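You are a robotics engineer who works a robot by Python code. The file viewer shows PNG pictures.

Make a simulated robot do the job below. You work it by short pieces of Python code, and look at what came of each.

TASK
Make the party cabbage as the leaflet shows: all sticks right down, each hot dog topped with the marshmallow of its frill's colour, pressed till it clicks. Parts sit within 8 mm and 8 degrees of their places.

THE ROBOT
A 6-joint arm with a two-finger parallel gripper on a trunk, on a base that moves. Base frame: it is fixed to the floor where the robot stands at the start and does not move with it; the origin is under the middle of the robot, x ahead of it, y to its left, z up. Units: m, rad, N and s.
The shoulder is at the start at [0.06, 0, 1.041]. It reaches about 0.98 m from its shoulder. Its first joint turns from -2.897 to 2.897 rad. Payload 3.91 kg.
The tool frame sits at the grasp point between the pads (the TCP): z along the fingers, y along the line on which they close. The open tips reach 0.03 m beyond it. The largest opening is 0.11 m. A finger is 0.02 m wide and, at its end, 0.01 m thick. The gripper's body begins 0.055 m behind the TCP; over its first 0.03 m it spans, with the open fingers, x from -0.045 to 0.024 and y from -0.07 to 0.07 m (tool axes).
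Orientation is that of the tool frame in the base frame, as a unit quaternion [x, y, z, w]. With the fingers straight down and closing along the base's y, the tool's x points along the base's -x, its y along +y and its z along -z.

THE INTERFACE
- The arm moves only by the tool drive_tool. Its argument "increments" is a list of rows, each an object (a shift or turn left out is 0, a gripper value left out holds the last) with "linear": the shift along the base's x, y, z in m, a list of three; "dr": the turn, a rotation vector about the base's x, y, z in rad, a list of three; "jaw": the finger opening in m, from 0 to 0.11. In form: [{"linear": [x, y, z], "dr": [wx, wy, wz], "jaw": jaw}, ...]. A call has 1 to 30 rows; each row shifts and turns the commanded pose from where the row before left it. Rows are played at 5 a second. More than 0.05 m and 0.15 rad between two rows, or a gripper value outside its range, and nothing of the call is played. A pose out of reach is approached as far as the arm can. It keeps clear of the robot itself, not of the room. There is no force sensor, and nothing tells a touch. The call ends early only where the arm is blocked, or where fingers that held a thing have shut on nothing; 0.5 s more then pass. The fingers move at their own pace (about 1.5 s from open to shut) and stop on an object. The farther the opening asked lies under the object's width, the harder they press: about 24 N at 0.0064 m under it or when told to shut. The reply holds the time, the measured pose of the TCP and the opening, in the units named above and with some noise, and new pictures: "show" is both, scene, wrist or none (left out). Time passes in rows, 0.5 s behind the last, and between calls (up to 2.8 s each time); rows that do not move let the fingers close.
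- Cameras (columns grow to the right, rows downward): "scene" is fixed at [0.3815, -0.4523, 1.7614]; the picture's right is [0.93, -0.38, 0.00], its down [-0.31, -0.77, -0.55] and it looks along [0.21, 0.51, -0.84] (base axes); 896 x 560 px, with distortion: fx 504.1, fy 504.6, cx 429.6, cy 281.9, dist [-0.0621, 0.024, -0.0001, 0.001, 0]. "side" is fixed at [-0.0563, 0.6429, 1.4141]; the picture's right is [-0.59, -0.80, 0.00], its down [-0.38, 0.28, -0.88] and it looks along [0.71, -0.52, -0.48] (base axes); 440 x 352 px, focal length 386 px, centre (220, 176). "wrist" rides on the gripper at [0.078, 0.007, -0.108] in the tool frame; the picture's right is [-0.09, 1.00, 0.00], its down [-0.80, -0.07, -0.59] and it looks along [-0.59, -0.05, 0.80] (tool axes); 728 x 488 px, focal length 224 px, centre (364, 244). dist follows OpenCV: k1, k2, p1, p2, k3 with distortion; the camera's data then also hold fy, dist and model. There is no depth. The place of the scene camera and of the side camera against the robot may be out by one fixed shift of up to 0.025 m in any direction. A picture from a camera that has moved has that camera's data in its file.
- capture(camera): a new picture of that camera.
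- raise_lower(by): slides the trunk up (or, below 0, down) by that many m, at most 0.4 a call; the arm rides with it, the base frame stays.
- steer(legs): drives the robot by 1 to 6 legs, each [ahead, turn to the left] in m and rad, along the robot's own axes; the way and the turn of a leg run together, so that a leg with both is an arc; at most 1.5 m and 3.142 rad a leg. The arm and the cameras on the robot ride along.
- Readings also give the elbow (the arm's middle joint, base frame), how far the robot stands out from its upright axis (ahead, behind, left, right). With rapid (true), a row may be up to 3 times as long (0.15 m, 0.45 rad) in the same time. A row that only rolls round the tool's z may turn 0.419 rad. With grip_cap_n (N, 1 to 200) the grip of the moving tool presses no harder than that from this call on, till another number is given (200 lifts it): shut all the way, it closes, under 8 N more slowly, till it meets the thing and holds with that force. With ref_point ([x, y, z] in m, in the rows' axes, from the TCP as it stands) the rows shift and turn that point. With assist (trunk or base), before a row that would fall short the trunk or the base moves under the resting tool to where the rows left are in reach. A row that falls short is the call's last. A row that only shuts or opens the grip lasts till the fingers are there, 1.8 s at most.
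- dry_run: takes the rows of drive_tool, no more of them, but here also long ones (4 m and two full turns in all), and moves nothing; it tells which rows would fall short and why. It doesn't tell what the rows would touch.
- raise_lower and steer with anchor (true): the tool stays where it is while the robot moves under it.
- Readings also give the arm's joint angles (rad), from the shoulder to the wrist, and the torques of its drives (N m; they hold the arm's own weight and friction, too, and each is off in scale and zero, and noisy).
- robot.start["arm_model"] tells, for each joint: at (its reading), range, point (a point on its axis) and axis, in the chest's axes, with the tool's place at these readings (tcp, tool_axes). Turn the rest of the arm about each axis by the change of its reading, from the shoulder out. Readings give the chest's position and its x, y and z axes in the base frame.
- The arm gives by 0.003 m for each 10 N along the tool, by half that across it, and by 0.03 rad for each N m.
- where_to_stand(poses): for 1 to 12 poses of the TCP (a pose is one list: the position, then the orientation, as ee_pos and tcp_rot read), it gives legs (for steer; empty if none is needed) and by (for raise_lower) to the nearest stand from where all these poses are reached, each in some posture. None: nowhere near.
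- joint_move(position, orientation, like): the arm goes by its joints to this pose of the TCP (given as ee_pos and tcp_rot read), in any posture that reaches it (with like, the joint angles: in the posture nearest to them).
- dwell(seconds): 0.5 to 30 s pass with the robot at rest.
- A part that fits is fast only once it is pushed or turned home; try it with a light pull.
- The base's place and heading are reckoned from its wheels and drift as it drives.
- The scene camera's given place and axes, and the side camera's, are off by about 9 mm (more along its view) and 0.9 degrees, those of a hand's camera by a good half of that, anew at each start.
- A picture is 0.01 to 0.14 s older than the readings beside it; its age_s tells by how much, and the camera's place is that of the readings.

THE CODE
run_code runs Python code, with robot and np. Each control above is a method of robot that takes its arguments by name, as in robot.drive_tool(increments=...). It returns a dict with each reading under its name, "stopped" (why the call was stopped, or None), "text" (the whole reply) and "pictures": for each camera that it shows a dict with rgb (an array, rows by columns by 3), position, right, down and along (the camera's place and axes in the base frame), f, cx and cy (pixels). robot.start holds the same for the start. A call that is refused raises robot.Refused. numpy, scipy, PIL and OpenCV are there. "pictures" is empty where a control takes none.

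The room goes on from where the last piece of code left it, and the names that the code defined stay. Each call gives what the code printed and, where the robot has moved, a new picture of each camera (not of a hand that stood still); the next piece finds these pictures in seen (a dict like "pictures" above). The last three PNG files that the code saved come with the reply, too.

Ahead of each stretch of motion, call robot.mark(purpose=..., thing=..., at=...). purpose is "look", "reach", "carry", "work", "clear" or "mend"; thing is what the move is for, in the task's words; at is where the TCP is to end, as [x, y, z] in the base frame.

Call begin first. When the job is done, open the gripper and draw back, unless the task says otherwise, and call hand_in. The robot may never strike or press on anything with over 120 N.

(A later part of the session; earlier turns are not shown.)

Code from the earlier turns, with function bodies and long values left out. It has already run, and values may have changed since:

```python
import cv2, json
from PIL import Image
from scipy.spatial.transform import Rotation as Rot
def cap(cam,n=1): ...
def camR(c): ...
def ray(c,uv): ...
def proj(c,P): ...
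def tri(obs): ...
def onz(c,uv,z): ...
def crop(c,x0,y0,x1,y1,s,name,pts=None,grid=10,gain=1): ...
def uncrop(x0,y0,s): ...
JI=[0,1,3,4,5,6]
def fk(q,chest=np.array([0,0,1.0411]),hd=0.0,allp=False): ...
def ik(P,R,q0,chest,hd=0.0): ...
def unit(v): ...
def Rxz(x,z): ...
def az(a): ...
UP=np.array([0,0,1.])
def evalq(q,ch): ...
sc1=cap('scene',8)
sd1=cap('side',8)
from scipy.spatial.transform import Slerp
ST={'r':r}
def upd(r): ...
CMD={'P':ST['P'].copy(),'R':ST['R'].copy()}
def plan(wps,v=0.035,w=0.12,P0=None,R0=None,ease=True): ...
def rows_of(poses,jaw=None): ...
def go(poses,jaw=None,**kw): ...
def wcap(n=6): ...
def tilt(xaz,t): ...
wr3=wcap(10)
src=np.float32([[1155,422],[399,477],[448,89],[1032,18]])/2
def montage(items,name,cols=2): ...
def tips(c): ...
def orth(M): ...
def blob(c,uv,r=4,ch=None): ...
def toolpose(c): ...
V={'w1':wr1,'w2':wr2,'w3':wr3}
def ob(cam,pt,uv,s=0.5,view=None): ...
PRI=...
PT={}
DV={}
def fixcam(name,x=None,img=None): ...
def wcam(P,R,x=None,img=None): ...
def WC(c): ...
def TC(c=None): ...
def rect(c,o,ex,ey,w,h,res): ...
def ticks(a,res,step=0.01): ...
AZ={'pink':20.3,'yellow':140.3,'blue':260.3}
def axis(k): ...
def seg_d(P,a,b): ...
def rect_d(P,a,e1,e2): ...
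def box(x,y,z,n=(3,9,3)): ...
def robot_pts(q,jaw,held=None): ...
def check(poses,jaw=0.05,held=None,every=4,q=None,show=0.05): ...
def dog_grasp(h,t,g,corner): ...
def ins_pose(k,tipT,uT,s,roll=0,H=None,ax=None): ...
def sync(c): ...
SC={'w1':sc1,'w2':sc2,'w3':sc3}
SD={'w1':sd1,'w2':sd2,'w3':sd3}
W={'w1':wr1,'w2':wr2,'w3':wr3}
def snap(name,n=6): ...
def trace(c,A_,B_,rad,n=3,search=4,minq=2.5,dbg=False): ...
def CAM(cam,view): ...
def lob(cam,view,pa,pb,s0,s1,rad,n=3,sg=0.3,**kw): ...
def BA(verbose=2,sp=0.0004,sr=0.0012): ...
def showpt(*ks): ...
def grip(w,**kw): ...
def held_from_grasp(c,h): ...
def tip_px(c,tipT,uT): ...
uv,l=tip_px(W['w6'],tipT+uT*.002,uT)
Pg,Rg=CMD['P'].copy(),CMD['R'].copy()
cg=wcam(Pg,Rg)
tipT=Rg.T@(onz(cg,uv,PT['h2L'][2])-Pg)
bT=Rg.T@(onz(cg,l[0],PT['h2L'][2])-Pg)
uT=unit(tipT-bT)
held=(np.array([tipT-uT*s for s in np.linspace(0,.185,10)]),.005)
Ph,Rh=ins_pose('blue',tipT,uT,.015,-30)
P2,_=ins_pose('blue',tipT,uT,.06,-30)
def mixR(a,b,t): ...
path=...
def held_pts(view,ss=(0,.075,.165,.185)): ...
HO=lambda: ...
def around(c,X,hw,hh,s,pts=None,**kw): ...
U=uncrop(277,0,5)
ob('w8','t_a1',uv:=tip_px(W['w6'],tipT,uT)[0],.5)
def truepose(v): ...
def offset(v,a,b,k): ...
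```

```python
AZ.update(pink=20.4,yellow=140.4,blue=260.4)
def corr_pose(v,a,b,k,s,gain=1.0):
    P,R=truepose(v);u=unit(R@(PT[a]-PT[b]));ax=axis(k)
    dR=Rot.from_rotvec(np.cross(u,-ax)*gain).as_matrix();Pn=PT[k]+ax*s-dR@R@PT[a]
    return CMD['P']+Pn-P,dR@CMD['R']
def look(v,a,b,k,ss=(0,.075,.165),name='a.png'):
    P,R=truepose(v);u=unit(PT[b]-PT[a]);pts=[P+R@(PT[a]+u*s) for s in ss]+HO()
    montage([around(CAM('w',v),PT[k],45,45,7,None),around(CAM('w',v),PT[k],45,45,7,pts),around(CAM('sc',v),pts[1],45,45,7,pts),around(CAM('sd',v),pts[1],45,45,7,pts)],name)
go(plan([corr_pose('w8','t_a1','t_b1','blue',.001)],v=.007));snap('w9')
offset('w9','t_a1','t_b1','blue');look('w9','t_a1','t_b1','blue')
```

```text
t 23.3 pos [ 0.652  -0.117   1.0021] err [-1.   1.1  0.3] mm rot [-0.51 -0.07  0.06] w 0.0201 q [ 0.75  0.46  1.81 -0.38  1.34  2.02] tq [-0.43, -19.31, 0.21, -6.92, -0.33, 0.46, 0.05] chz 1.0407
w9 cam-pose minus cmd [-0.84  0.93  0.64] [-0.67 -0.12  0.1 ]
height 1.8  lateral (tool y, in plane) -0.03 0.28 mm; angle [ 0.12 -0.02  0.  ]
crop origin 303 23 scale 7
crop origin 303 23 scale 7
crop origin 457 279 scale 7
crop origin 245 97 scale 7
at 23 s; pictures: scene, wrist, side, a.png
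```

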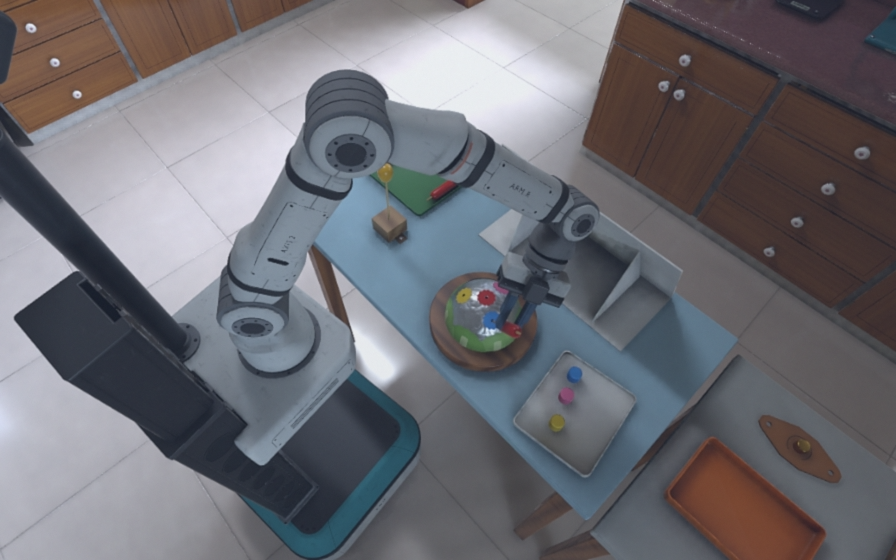

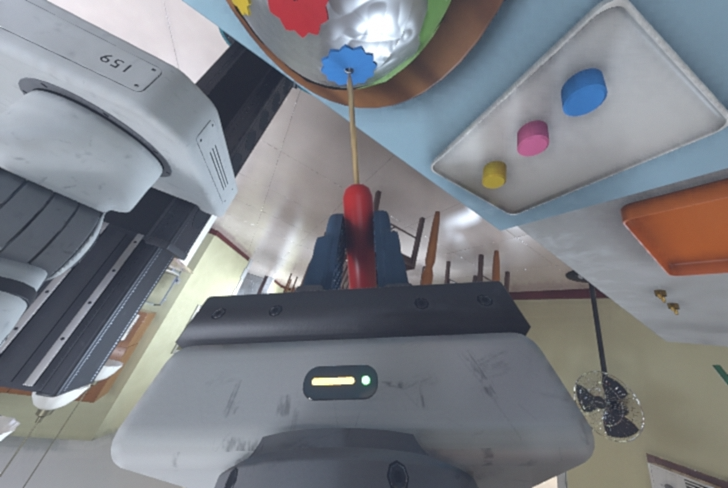

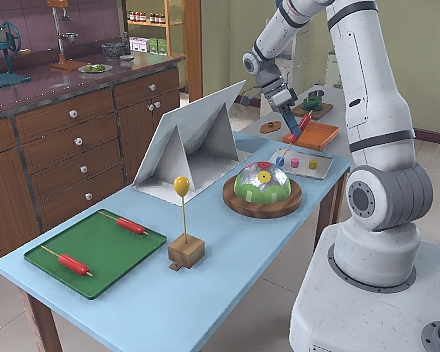

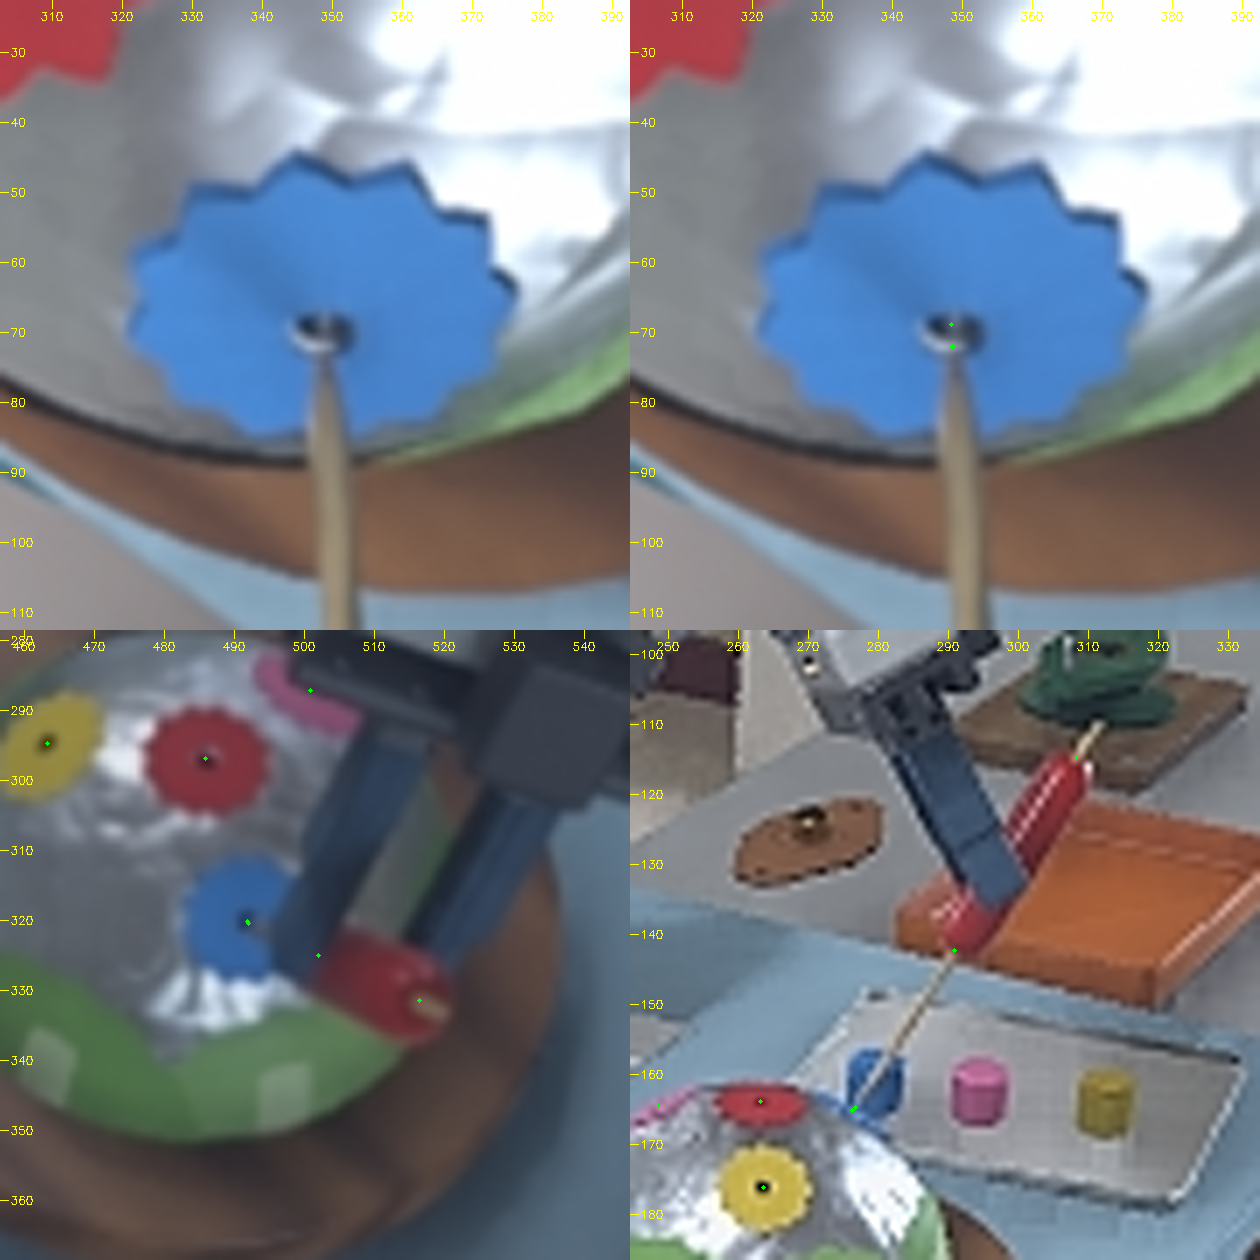

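```python
def saus_end(c):
    """row of the sausage's end in the hand picture (shows slip in the grip)"""
    a=c['rgb'][150:230,349:364];f_=((a[...,0]-a[...,1])/(a.sum(2)+60)).mean(1);g=np.gradient(cv2.GaussianBlur(f_[:,None],(1,5),1)[:,0]);i=g.argmax();w=g[i-2:i+3];return 150+i+(w*np.arange(-2,3)).sum()/w.sum()
def push(k,d,v=.007): return go(plan([(CMD['P']-axis(k)*d,CMD['R'])],v=v))
def cab_shift(v):
    out=[]
    for a,b,(x0,y0,x1,y1) in((sc1,SC[v],(424,315,480,378)),(sd1,SD[v],(218,185,305,224))):
        A_=a['rgb'][y0:y1,x0:x1].mean(2).astype(np.float32);B_=b['rgb'][y0:y1,x0:x1].mean(2).astype(np.float32)
        try: cc,M=cv2.findTransformECC(A_,B_,np.eye(2,3,dtype=np.float32),cv2.MOTION_TRANSLATION);out.append((round(cc,2),np.round(M[:,2],2)))
        except Exception: out.append(None)
    return out
robot.mark(purpose="work",thing="hot dog",at=(CMD['P']-axis('blue')*.043).tolist())
push('blue',.036);snap('w10')
offset('w10','t_a1','t_b1','blue');look('w10','t_a1','t_b1','blue');print(saus_end(W['w9']),saus_end(W['w10']),cab_shift('w10'))
```

```text
t 25.0 pos [ 0.6548 -0.0969  0.9734] err [-1.7  0.8  1.1] mm rot [-0.6  -0.15  0.04] w 0.0201 q [ 0.71  0.5   1.83 -0.37  1.29  2.07] tq [0.02, -18.78, 0.15, -7.09, -0.31, 0.64, -0.01] chz 1.0407
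w10 cam-pose minus cmd [-0.87  1.7   1.73] [-0.57 -0.29  0.15]
height -33.8  lateral (tool y, in plane) -0.70 -1.04 mm; angle [0.   0.08 0.05]
crop origin 308 79 scale 7
crop origin 308 79 scale 7
crop origin 451 276 scale 7
crop origin 238 107 scale 7
184.80336944781249 184.87043286822538 [(1.0, array([-0.  , -0.03], dtype=float32)), (1.0, array([ 0.01, -0.  ], dtype=float32))]
at 25 s; pictures: scene, wrist, side, a.png
```

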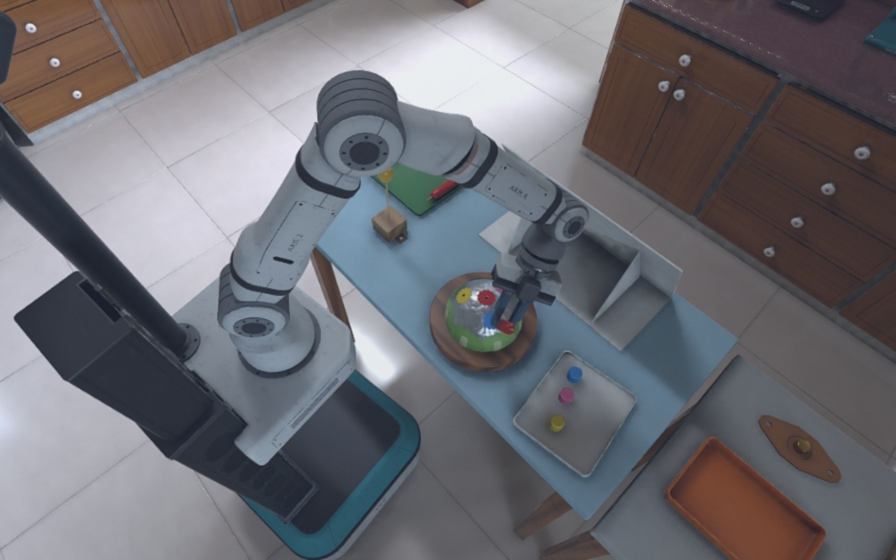

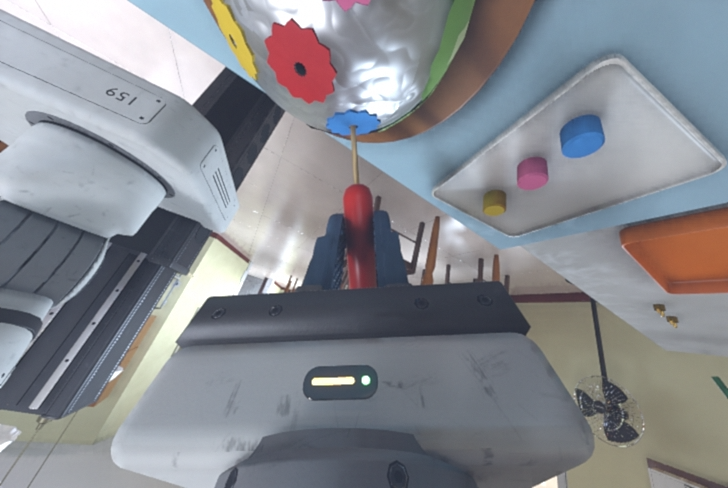

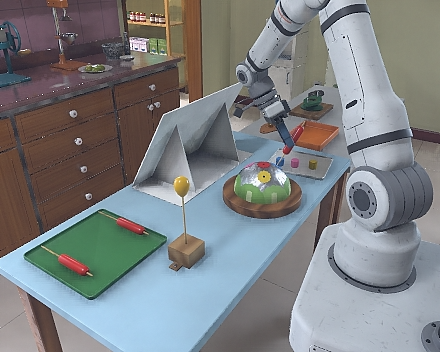

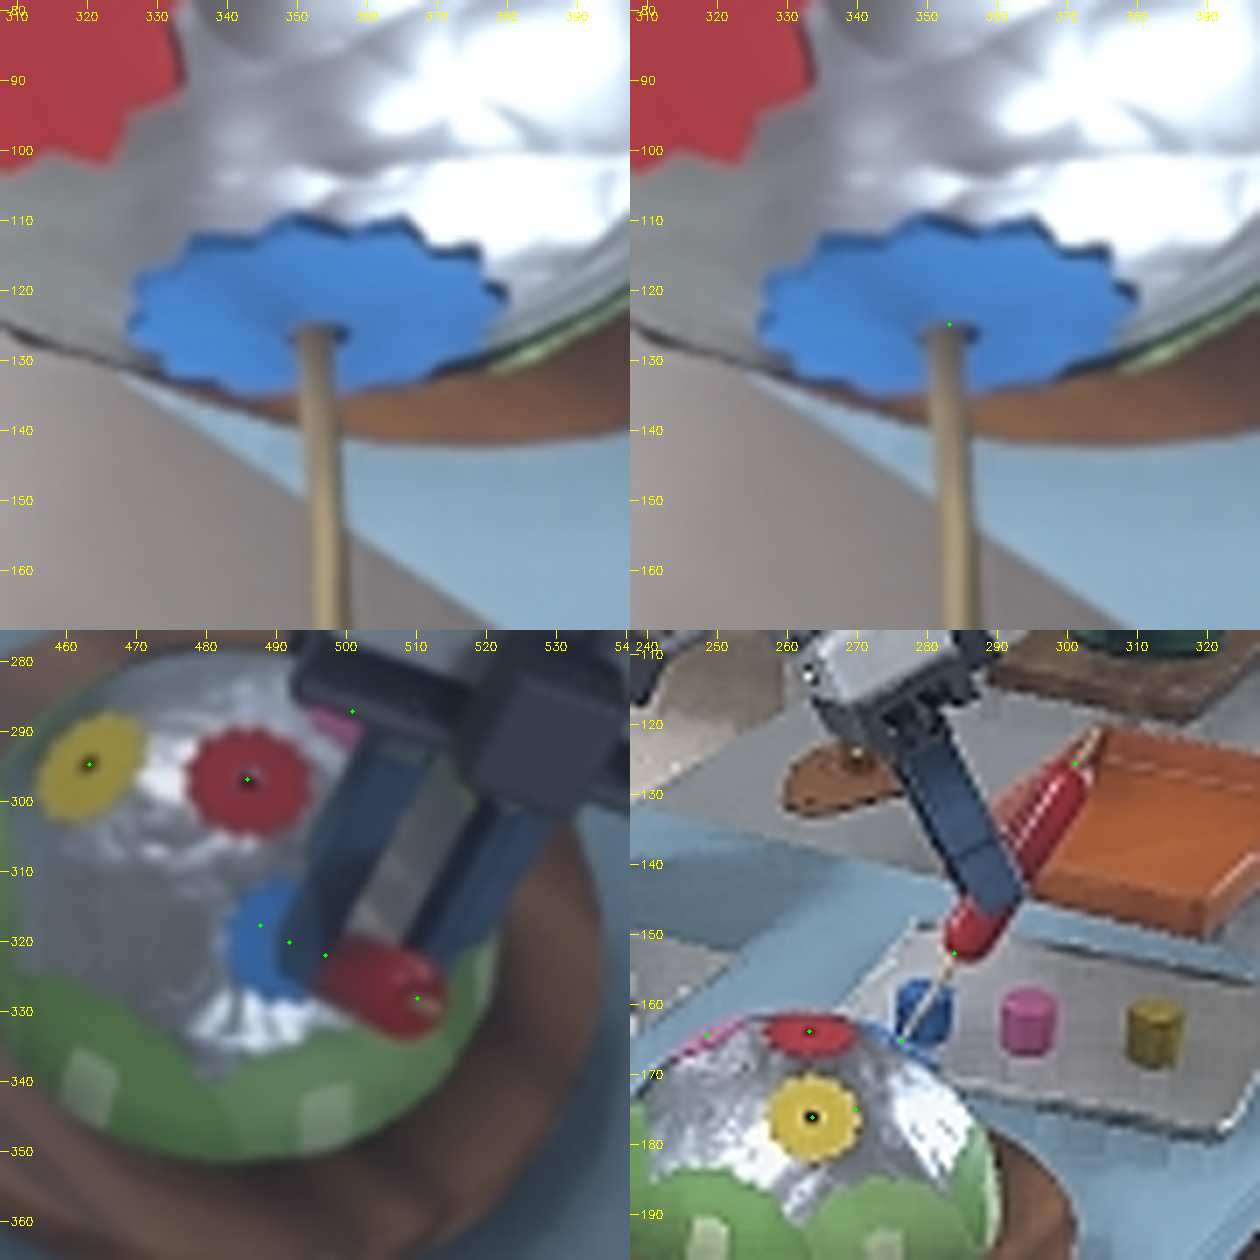

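```python
from scipy import ndimage as ndi
def cmask(img,k):
    hsv=cv2.cvtColor((img/255).astype(np.float32),cv2.COLOR_RGB2HSV);h,s,v=hsv[...,0],hsv[...,1],hsv[...,2]
    return {'blue':(h>200)&(h<225)&(s>.5)&(v>.42),'pink':(h>310)&(h<340)&(s>.28),'yellow':(h>41)&(h<60)&(s>.42),'red':((h>345)|(h<5))&(s>.45)}[k]
def frill_px(v,k):
    c=CAM('w',v);m=cmask(c['rgb'],k);uv=proj(c,PT[k]);yy,xx=np.mgrid[:488,:728];m&=(np.abs(xx-uv[0])<42)&(np.abs(yy-uv[1])<30)
    lab,n=ndi.label(m);i=np.argmax(np.bincount(lab[m]));ys,xs=np.nonzero(lab==i);M=cv2.moments(cv2.convexHull(np.c_[xs,ys].astype(np.float32)))
    return np.array([M['m10'],M['m01']])/M['m00']
def depth(v,a,b,k):
    uv=frill_px(v,k);ss=np.arange(-.03,.09,.00005);q=proj(TC(),PT[a]+ss[:,None]*unit(PT[b]-PT[a]));i=np.abs(q[:,1]-uv[1]).argmin()
    print(v,'frill px',np.round(uv,1),'depth by picture %.1f mm, sideways %.1f px, sausage end row %.2f'%(ss[i]*1000,uv[0]-q[i,0],saus_end(W[v])),cab_shift(v));return ss[i]
for v in('w8','w9','w10'): depth(v,'t_a1','t_b1','blue')
push('blue',.009,v=.005);snap('w11')
offset('w11','t_a1','t_b1','blue');depth('w11','t_a1','t_b1','blue')
```

```text
w8 frill px [348.2  42.6] depth by picture -18.3 mm, sideways 1.6 px, sausage end row 184.83 [(1.0, array([ 0., -0.], dtype=float32)), (1.0, array([0.02, 0.01], dtype=float32))]
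w9 frill px [348.3  64.9] depth by picture -4.4 mm, sideways 0.2 px, sausage end row 184.80 [(1.0, array([ 0.01, -0.  ], dtype=float32)), (1.0, array([0.02, 0.01], dtype=float32))]
w10 frill px [352.5 122.2] depth by picture 32.4 mm, sideways 0.7 px, sausage end row 184.87 [(1.0, array([-0.  , -0.03], dtype=float32)), (1.0, array([ 0.01, -0.  ], dtype=float32))]
t 25.9 pos [ 0.657  -0.0926  0.9664] err [-0.3  0.   1.5] mm rot [-0.51 -0.07  0.06] w 0.0201 q [ 0.7   0.51  1.84 -0.37  1.28  2.08] tq [0.17, -18.5, 0.25, -6.38, -0.2, 0.46, 0.03] chz 1.0407
w11 cam-pose minus cmd [-1.8   0.33  1.35] [-0.64 -0.19  0.16]
height -42.2  lateral (tool y, in plane) -0.64 0.78 mm; angle [0.08 0.01 0.01]
w11 frill px [353.2 134.7] depth by picture 40.7 mm, sideways 0.5 px, sausage end row 184.93 [(1.0, array([ 0.01, -0.02], dtype=float32)), (1.0, array([ 0.01, -0.  ], dtype=float32))]
at 26 s; pictures: scene, wrist, side
```

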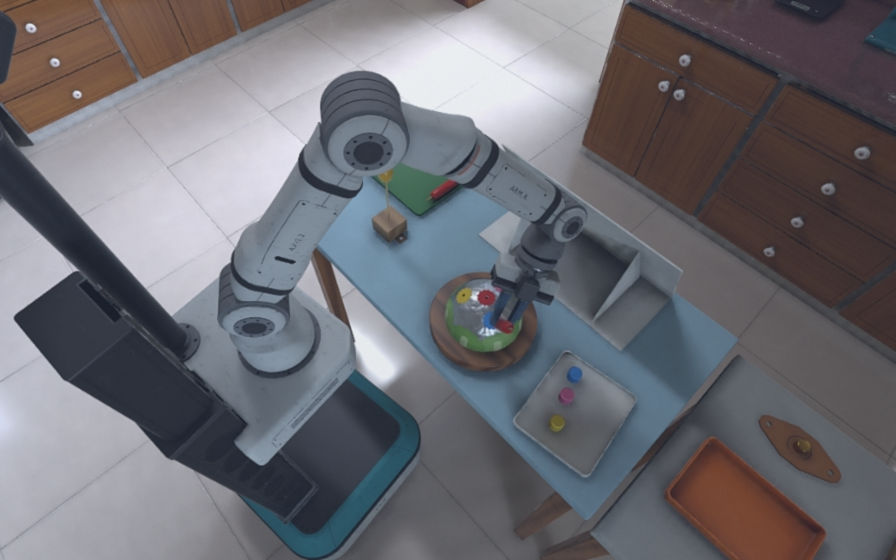

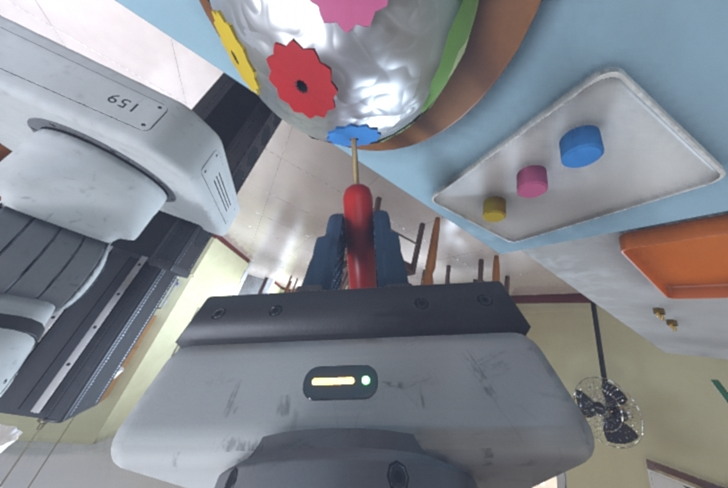

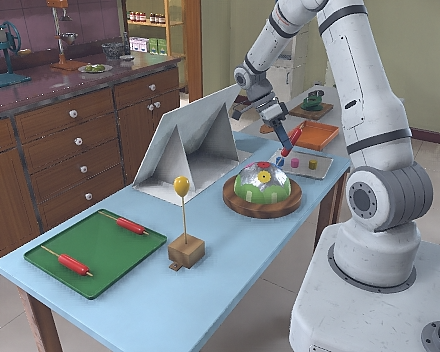

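```python
push('blue',.005,v=.003);snap('w12')
offset('w12','t_a1','t_b1','blue');depth('w12','t_a1','t_b1','blue')
```

```text
t 26.5 pos [ 0.6581 -0.0899  0.9649] err [ 0.3 -0.1  4.1] mm rot [-0.94 -0.19  0.19] w 0.0201 q [ 0.7   0.51  1.84 -0.37  1.27  2.09] tq [-2.19, -15.24, 0.15, -4.79, 1.09, -0.07, 0.0] chz 1.0413
w12 cam-pose minus cmd [-1.19 -0.97  3.54] [-0.87 -0.23  0.13]
height -44.7  lateral (tool y, in plane) 0.30 0.45 mm; angle [0.31 0.03 0.06]
w12 frill px [353.  137.9] depth by picture 42.9 mm, sideways 0.1 px, sausage end row 184.96 [(1.0, array([ 0.01, -0.01], dtype=float32)), (1.0, array([ 0.01, -0.01], dtype=float32))]
at 27 s; pictures: scene, wrist, side
```

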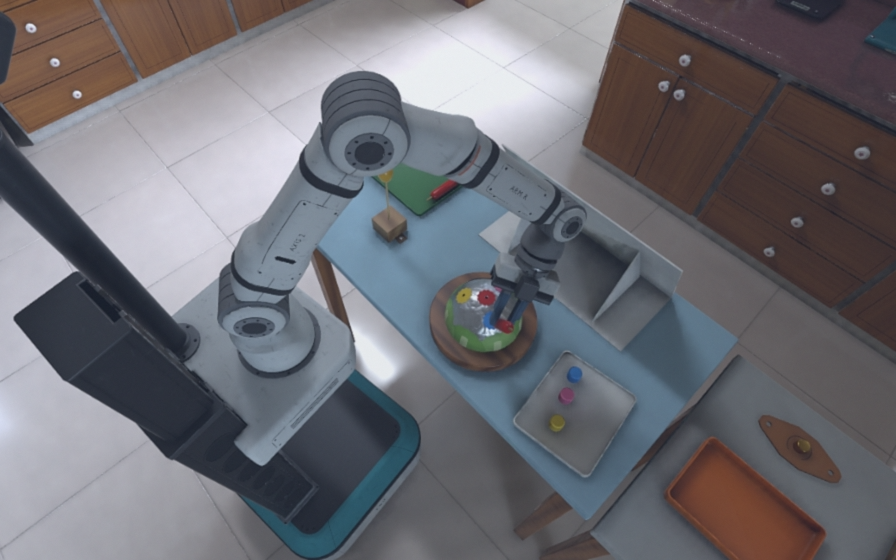

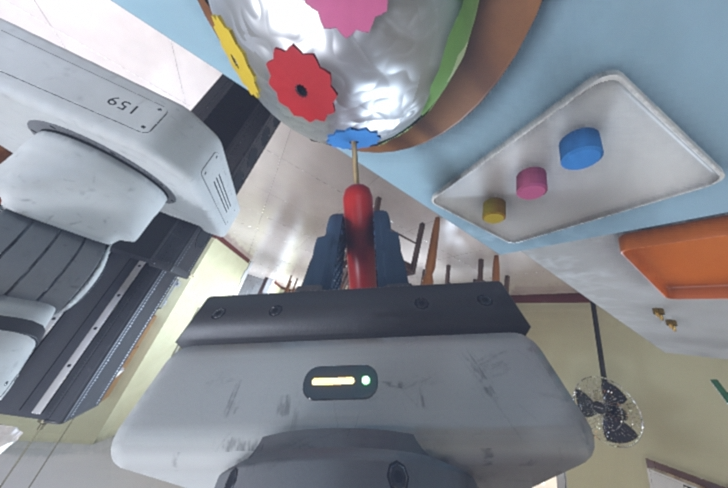

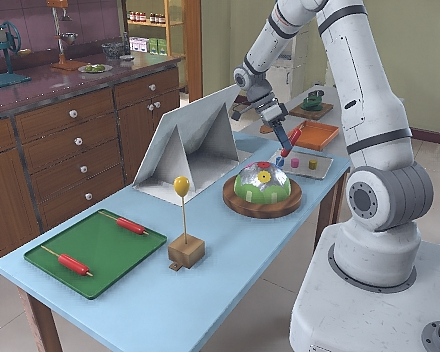

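```python
def force(tq0,k,at=None):
    """push along the hole's axis, from the change of the drive torques"""
    q=ST['q'];P,R=fk(q,ST['ch'],ST['hd']);loc=R.T@(PT[k]-ST['P']);J=[]
    for i in JI:
        q2=q.copy();q2[i]+=1e-5;P2,R2=fk(q2,ST['ch'],ST['hd']);J.append((P2+R2@loc-P-R@loc)/1e-5)
    g=np.array(J)@-axis(k);dt=(np.array(ST['r']['joint torques'])-tq0)[JI];return round(float(g@dt/(g@g)),1)
tq0=np.array([0.02,-18.9,0.15,-7.0,-0.31,0.55,0.0]);print('F',force(tq0,'blue'))
push('blue',.002,v=.003);snap('w13',3);print('F',force(tq0,'blue'));d13=depth('w13','t_a1','t_b1','blue')
```

```text
F 10.1
t 26.9 pos [ 0.6582 -0.0899  0.9648] err [ 0.2 -1.2  5.6] mm rot [-0.91 -0.19  0.29] w 0.0201 q [ 0.7   0.52  1.84 -0.37  1.27  2.09] tq [-2.12, -13.43, 0.36, -3.94, 1.81, -0.55, 0.01] chz 1.0413
w13 cam-pose minus cmd [-1.31 -2.05  5.09] [-0.89 -0.17  0.22]
F 13.9
w13 frill px [353. 138.] depth by picture 42.9 mm, sideways 0.1 px, sausage end row 184.97 [(1.0, array([ 0.  , -0.03], dtype=float32)), (1.0, array([ 0.  , -0.01], dtype=float32))]
at 27 s; pictures: scene, wrist, side
```

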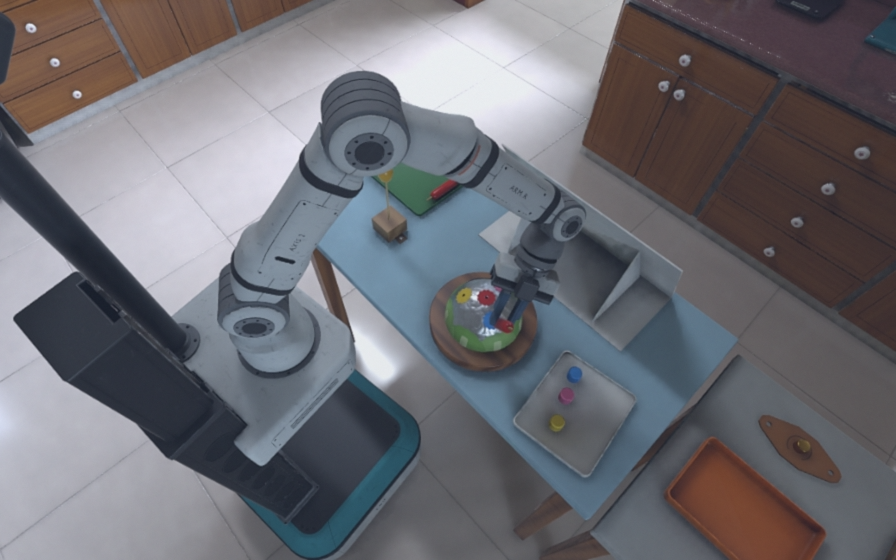

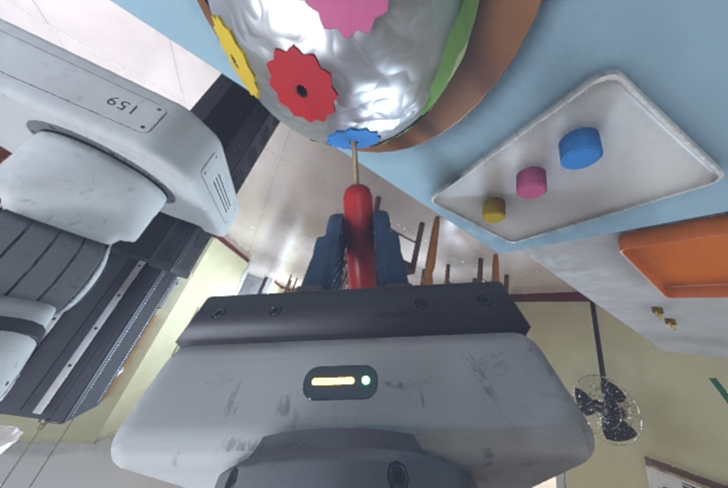

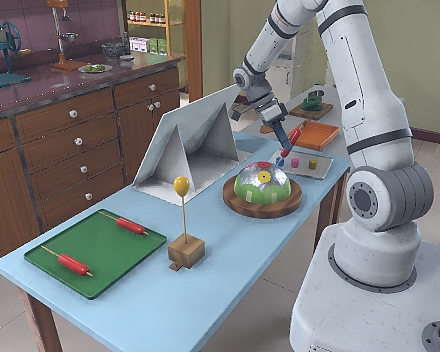

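```python
push('blue',-.007,v=.004);snap('w14',3);print('F',force(tq0,'blue'));depth('w14','t_a1','t_b1','blue')
```

```text
t 27.6 pos [ 0.6572 -0.0905  0.9648] err [-0.1  2.1 -0.1] mm rot [-0.42 -0.16  0.16] w 0.0201 q [ 0.7   0.51  1.84 -0.37  1.28  2.08] tq [0.58, -19.63, 0.46, -6.29, -0.23, 0.56, -0.02] chz 1.0409
w14 cam-pose minus cmd [-0.62  0.94  1.17] [-0.57 -0.12  0.19]
F -1.1
w14 frill px [352.8 137.2] depth by picture 42.4 mm, sideways 0.0 px, sausage end row 184.95 [(1.0, array([ 0.  , -0.02], dtype=float32)), (1.0, array([ 0.01, -0.  ], dtype=float32))]
at 28 s; pictures: scene, wrist, side
```

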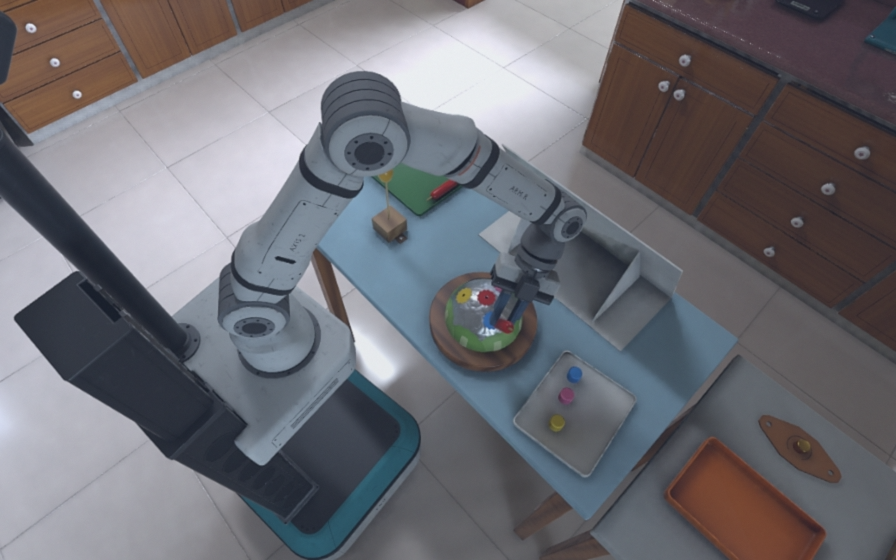

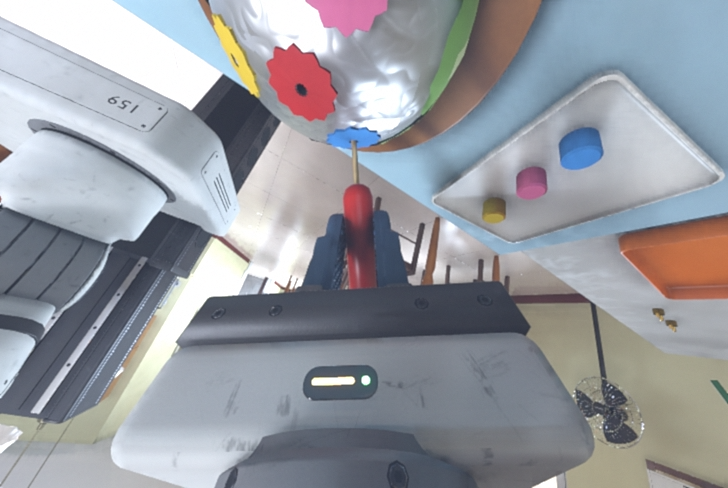

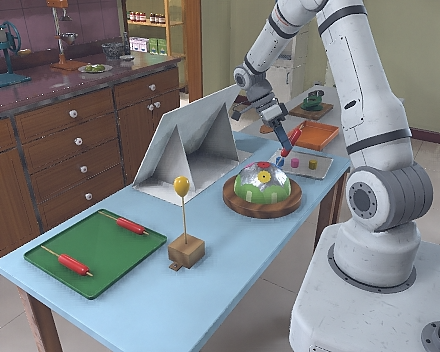

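```python
push('blue',-.002,v=.004);snap('w15',3);print('F',force(tq0,'blue'));depth('w15','t_a1','t_b1','blue')
```

```text
t 28.2 pos [ 0.6562 -0.0921  0.9683] err [-0.9  1.7  1.8] mm rot [-0.42 -0.16  0.16] w 0.0201 q [ 0.71  0.51  1.84 -0.37  1.28  2.08] tq [0.54, -19.29, 0.35, -7.16, -0.36, 0.63, -0.03] chz 1.0411
w15 cam-pose minus cmd [-1.12  0.22  0.7 ] [-0.64 -0.13  0.12]
F -1.2
w15 frill px [353.4 132.7] depth by picture 39.4 mm, sideways 0.9 px, sausage end row 184.89 [(1.0, array([ 0.01, -0.02], dtype=float32)), (1.0, array([ 0.01, -0.  ], dtype=float32))]
at 28 s; pictures: scene, wrist, side
```

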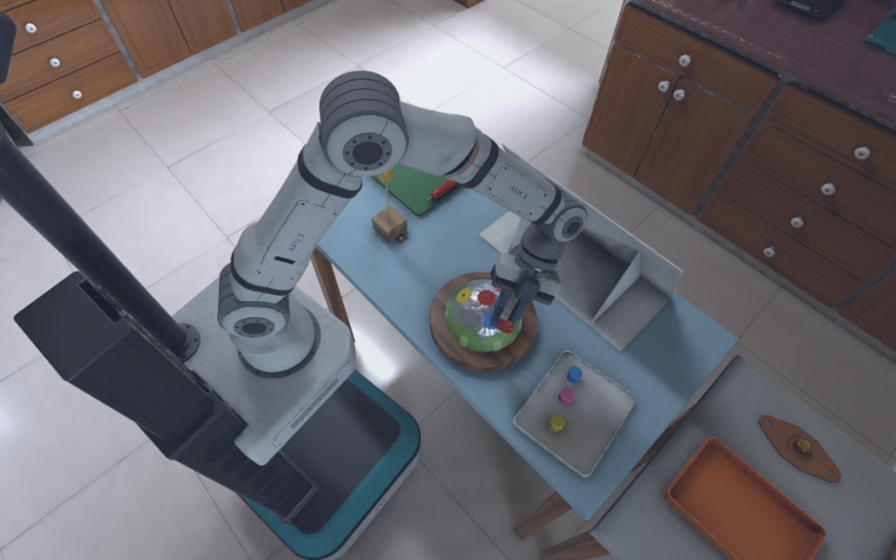

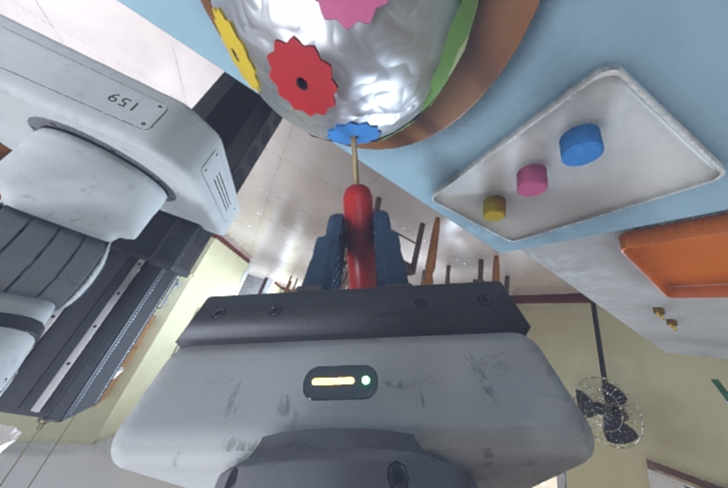

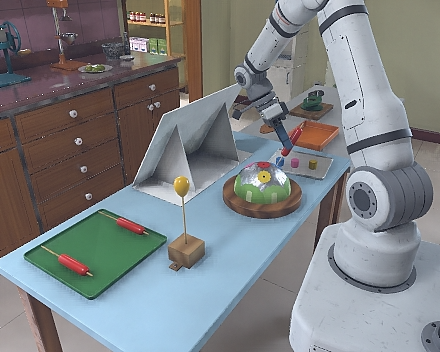

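```python
snap('w16',4);depth('w16','t_a1','t_b1','blue')
for v in('w10','w11','w12','w13','w14','w15','w16'):
    c=CAM('w',v);b=blob(c,proj(c,PT['red']),11,ch=0);cc=wcam(W[v]['cP'],W[v]['cR']);print(v,b,b-proj(c,PT['red']),b-proj(cc,PT['red']),W[v]['age_s'])
H=cv2.getPerspectiveTransform(src,np.float32([[0,0],[4180,0],[4180,3010],[0,3010]]))
LF=cv2.warpPerspective(wr3['rgb'],H,(4180,3010),flags=cv2.INTER_CUBIC)
Image.fromarray(np.clip(LF[1680:2950,1500:2650]*1.15,0,255).astype(np.uint8)).save('a.png')
Image.fromarray(np.clip(LF[1800:2950,2850:4050]*1.15,0,255).astype(np.uint8)).save('b.png')
```

```text
w16 cam-pose minus cmd [-1.12  0.22  0.7 ] [-0.64 -0.13  0.12]
w16 frill px [353.3 132.7] depth by picture 39.4 mm, sideways 0.8 px, sausage end row 184.90 [(1.0, array([ 0., -0.], dtype=float32)), (1.0, array([ 0.01, -0.01], dtype=float32))]
w10 [299.8327  68.5487] [-0.3212  1.3443] [2.7957 1.4233] 0.096
w11 [301.2034  85.8542] [0.8404 3.3161] [2.7018 0.2468] 0.115
w12 [301.0305  90.149 ] [1.511  1.5262] [ 1.7245 -5.6107] 0.101
w13 [301.2382  90.6089] [1.6389 1.8923] [ 1.6122 -9.1889] 0.102
w14 [300.8868  89.2935] [0.7151 4.3293] [2.3853 3.686 ] 0.104
w15 [301.5358  83.1541] [2.912  3.5014] [3.3578 1.6306] 0.106
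w16 [301.56    83.1678] [2.9363 3.5151] [3.3821 1.6443] 0.106
at 28 s; pictures: a.png, b.png
```

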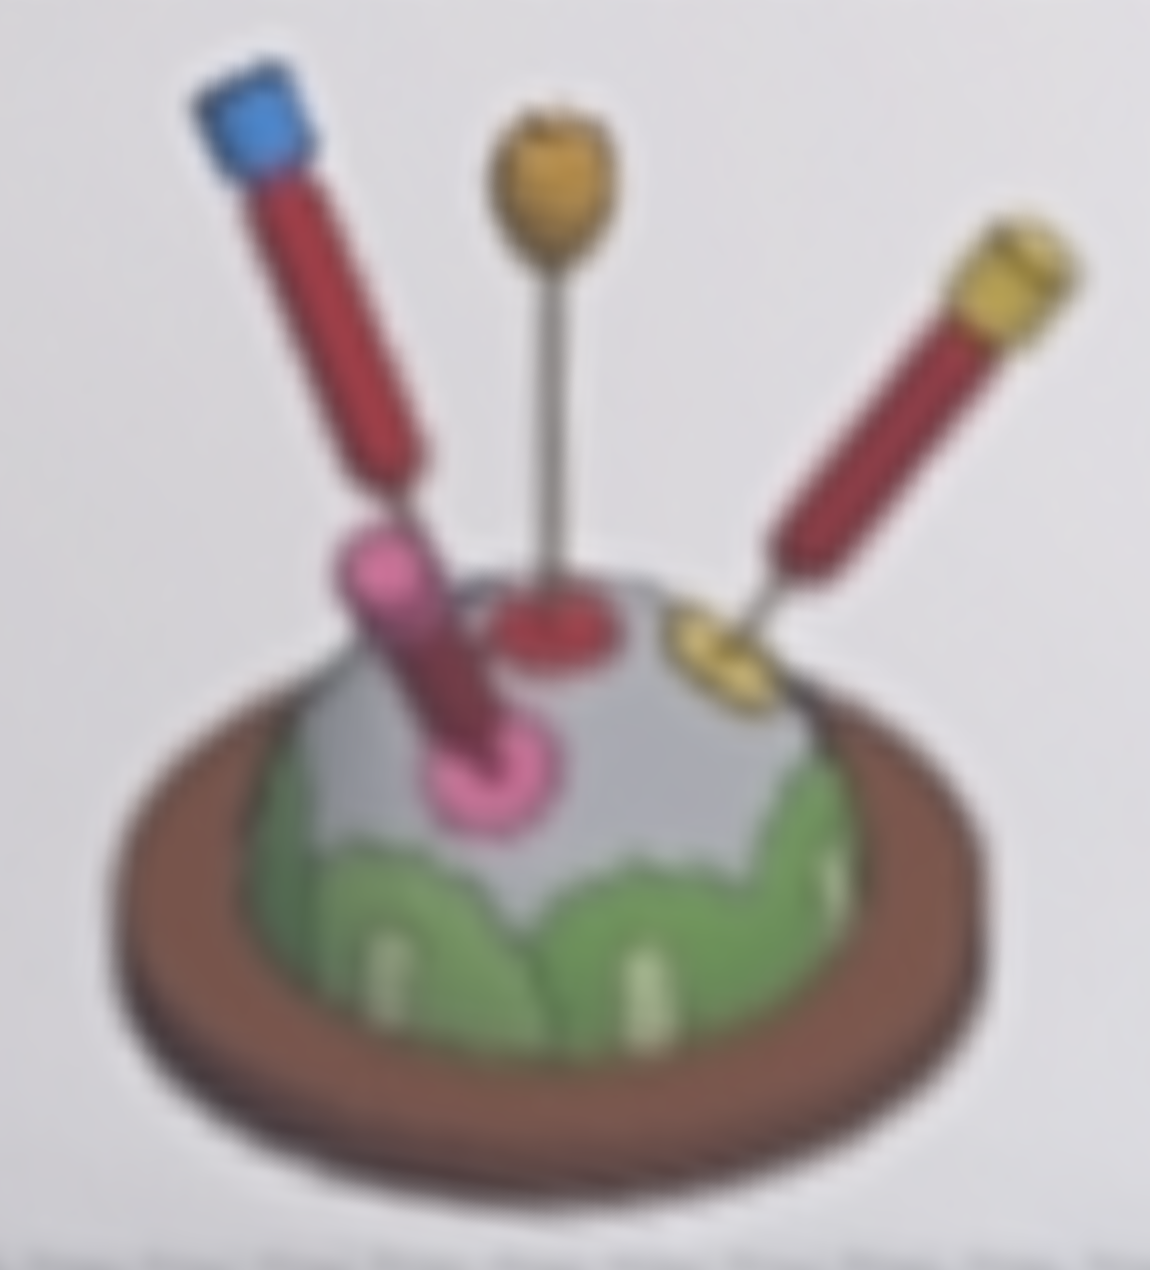

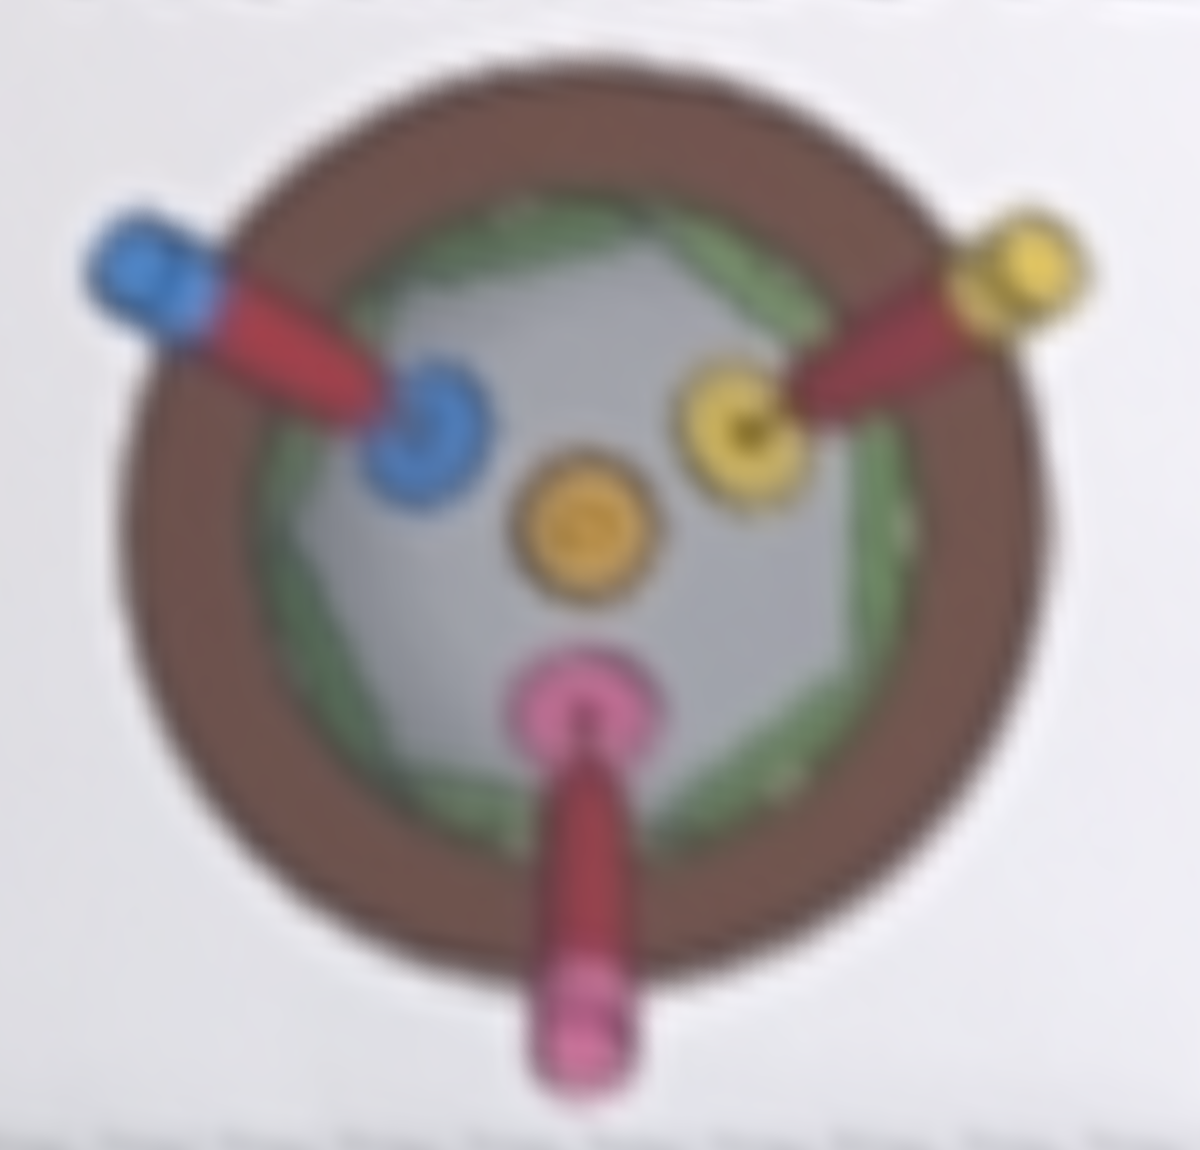

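```python
Pc,Rc=CMD['P'].copy(),CMD['R'].copy();ax=axis('blue')
go([(Pc+ax*s,Rc) for s in(.005,.01,.003,-.003,-.007,-.01,-.012)]);snap('w17',3);print('F',force(tq0,'blue'));depth('w17','t_a1','t_b1','blue')
```

```text
t 29.8 pos [ 0.6584 -0.09    0.9644] err [ 0.1 -3.   7.7] mm rot [-1.11 -0.02  0.38] w 0.0201 q [ 0.7   0.52  1.84 -0.38  1.28  2.1 ] tq [-5.2, -10.12, 0.25, -2.52, 3.23, -1.68, 0.12] chz 1.0417
w17 cam-pose minus cmd [ 0.39 -4.14  7.54] [-1.1   0.07  0.42]
F 24.1
w17 frill px [353.2 138. ] depth by picture 42.9 mm, sideways 0.3 px, sausage end row 184.99 [(1.0, array([-0.01, -0.01], dtype=float32)), (1.0, array([ 0.01, -0.  ], dtype=float32))]
at 30 s; pictures: scene, wrist, side
```

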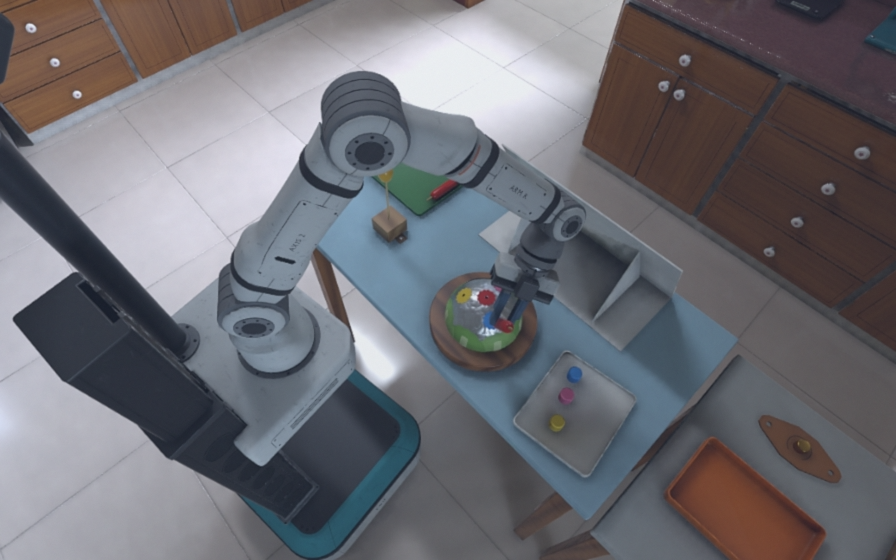

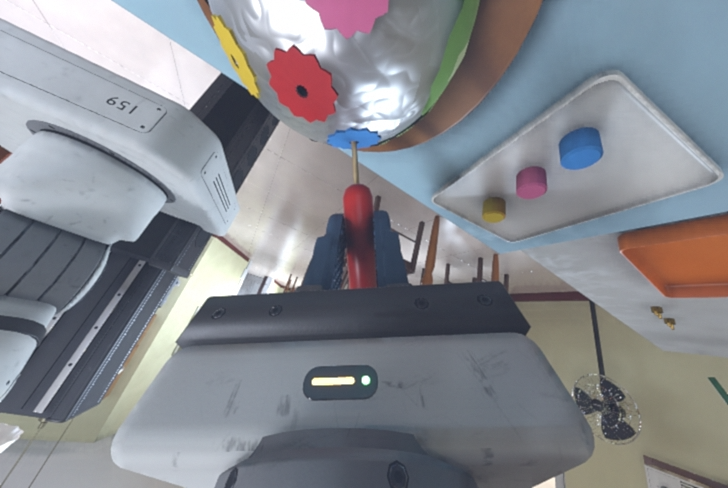

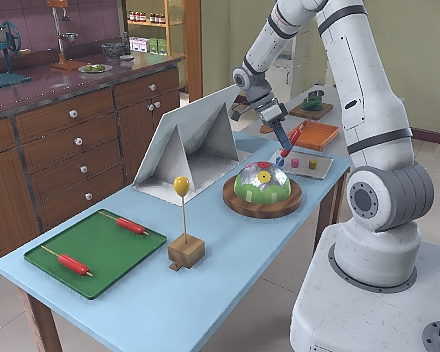

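```python
robot.mark(purpose="clear",thing="hot dog",at=(CMD['P']-CMD['R'][:,2]*.06).tolist())
push('blue',-.008,v=.005);print('F',force(tq0,'blue'));snap('w18',3)
grip(0.05);snap('w19');depth('w19','t_a1','t_b1','blue')
pts=[PT['blue']+axis('blue')*s for s in(0,.03,.12,.138)]
montage([around(CAM('w',v),pts[1],60,80,5,pts) for v in('w18','w19')]+[around(CAM('sd',v),pts[1]*.6+pts[2]*.4,30,30,10,pts) for v in('w18','w19')],'a.png')
```

```text
t 30.4 pos [ 0.6565 -0.0904  0.9649] err [-1.   1.1  1.6] mm rot [-0.9  -0.04  0.16] w 0.0201 q [ 0.7   0.51  1.84 -0.37  1.27  2.09] tq [0.05, -19.02, 0.33, -5.92, 0.0, 0.62, -0.12] chz 1.0403
F 0.7
w18 cam-pose minus cmd [-1.03  0.06  1.23] [-0.85 -0.11  0.18]
t 31.2 w 0.0502 None [0.55, -18.85, 0.47, -6.69, -0.28, 0.55, -0.02]
w19 cam-pose minus cmd [0.66 1.69 0.57] [-0.35 -0.39  0.07]
w19 frill px [353.6 138.2] depth by picture 43.1 mm, sideways 0.7 px, sausage end row 185.95 [(1.0, array([-0.  , -0.01], dtype=float32)), (1.0, array([ 0.01, -0.01], dtype=float32))]
crop origin 295 103 scale 5
crop origin 295 106 scale 5
crop origin 258 115 scale 10
crop origin 258 115 scale 10
at 31 s; pictures: scene, wrist, side, a.png
```

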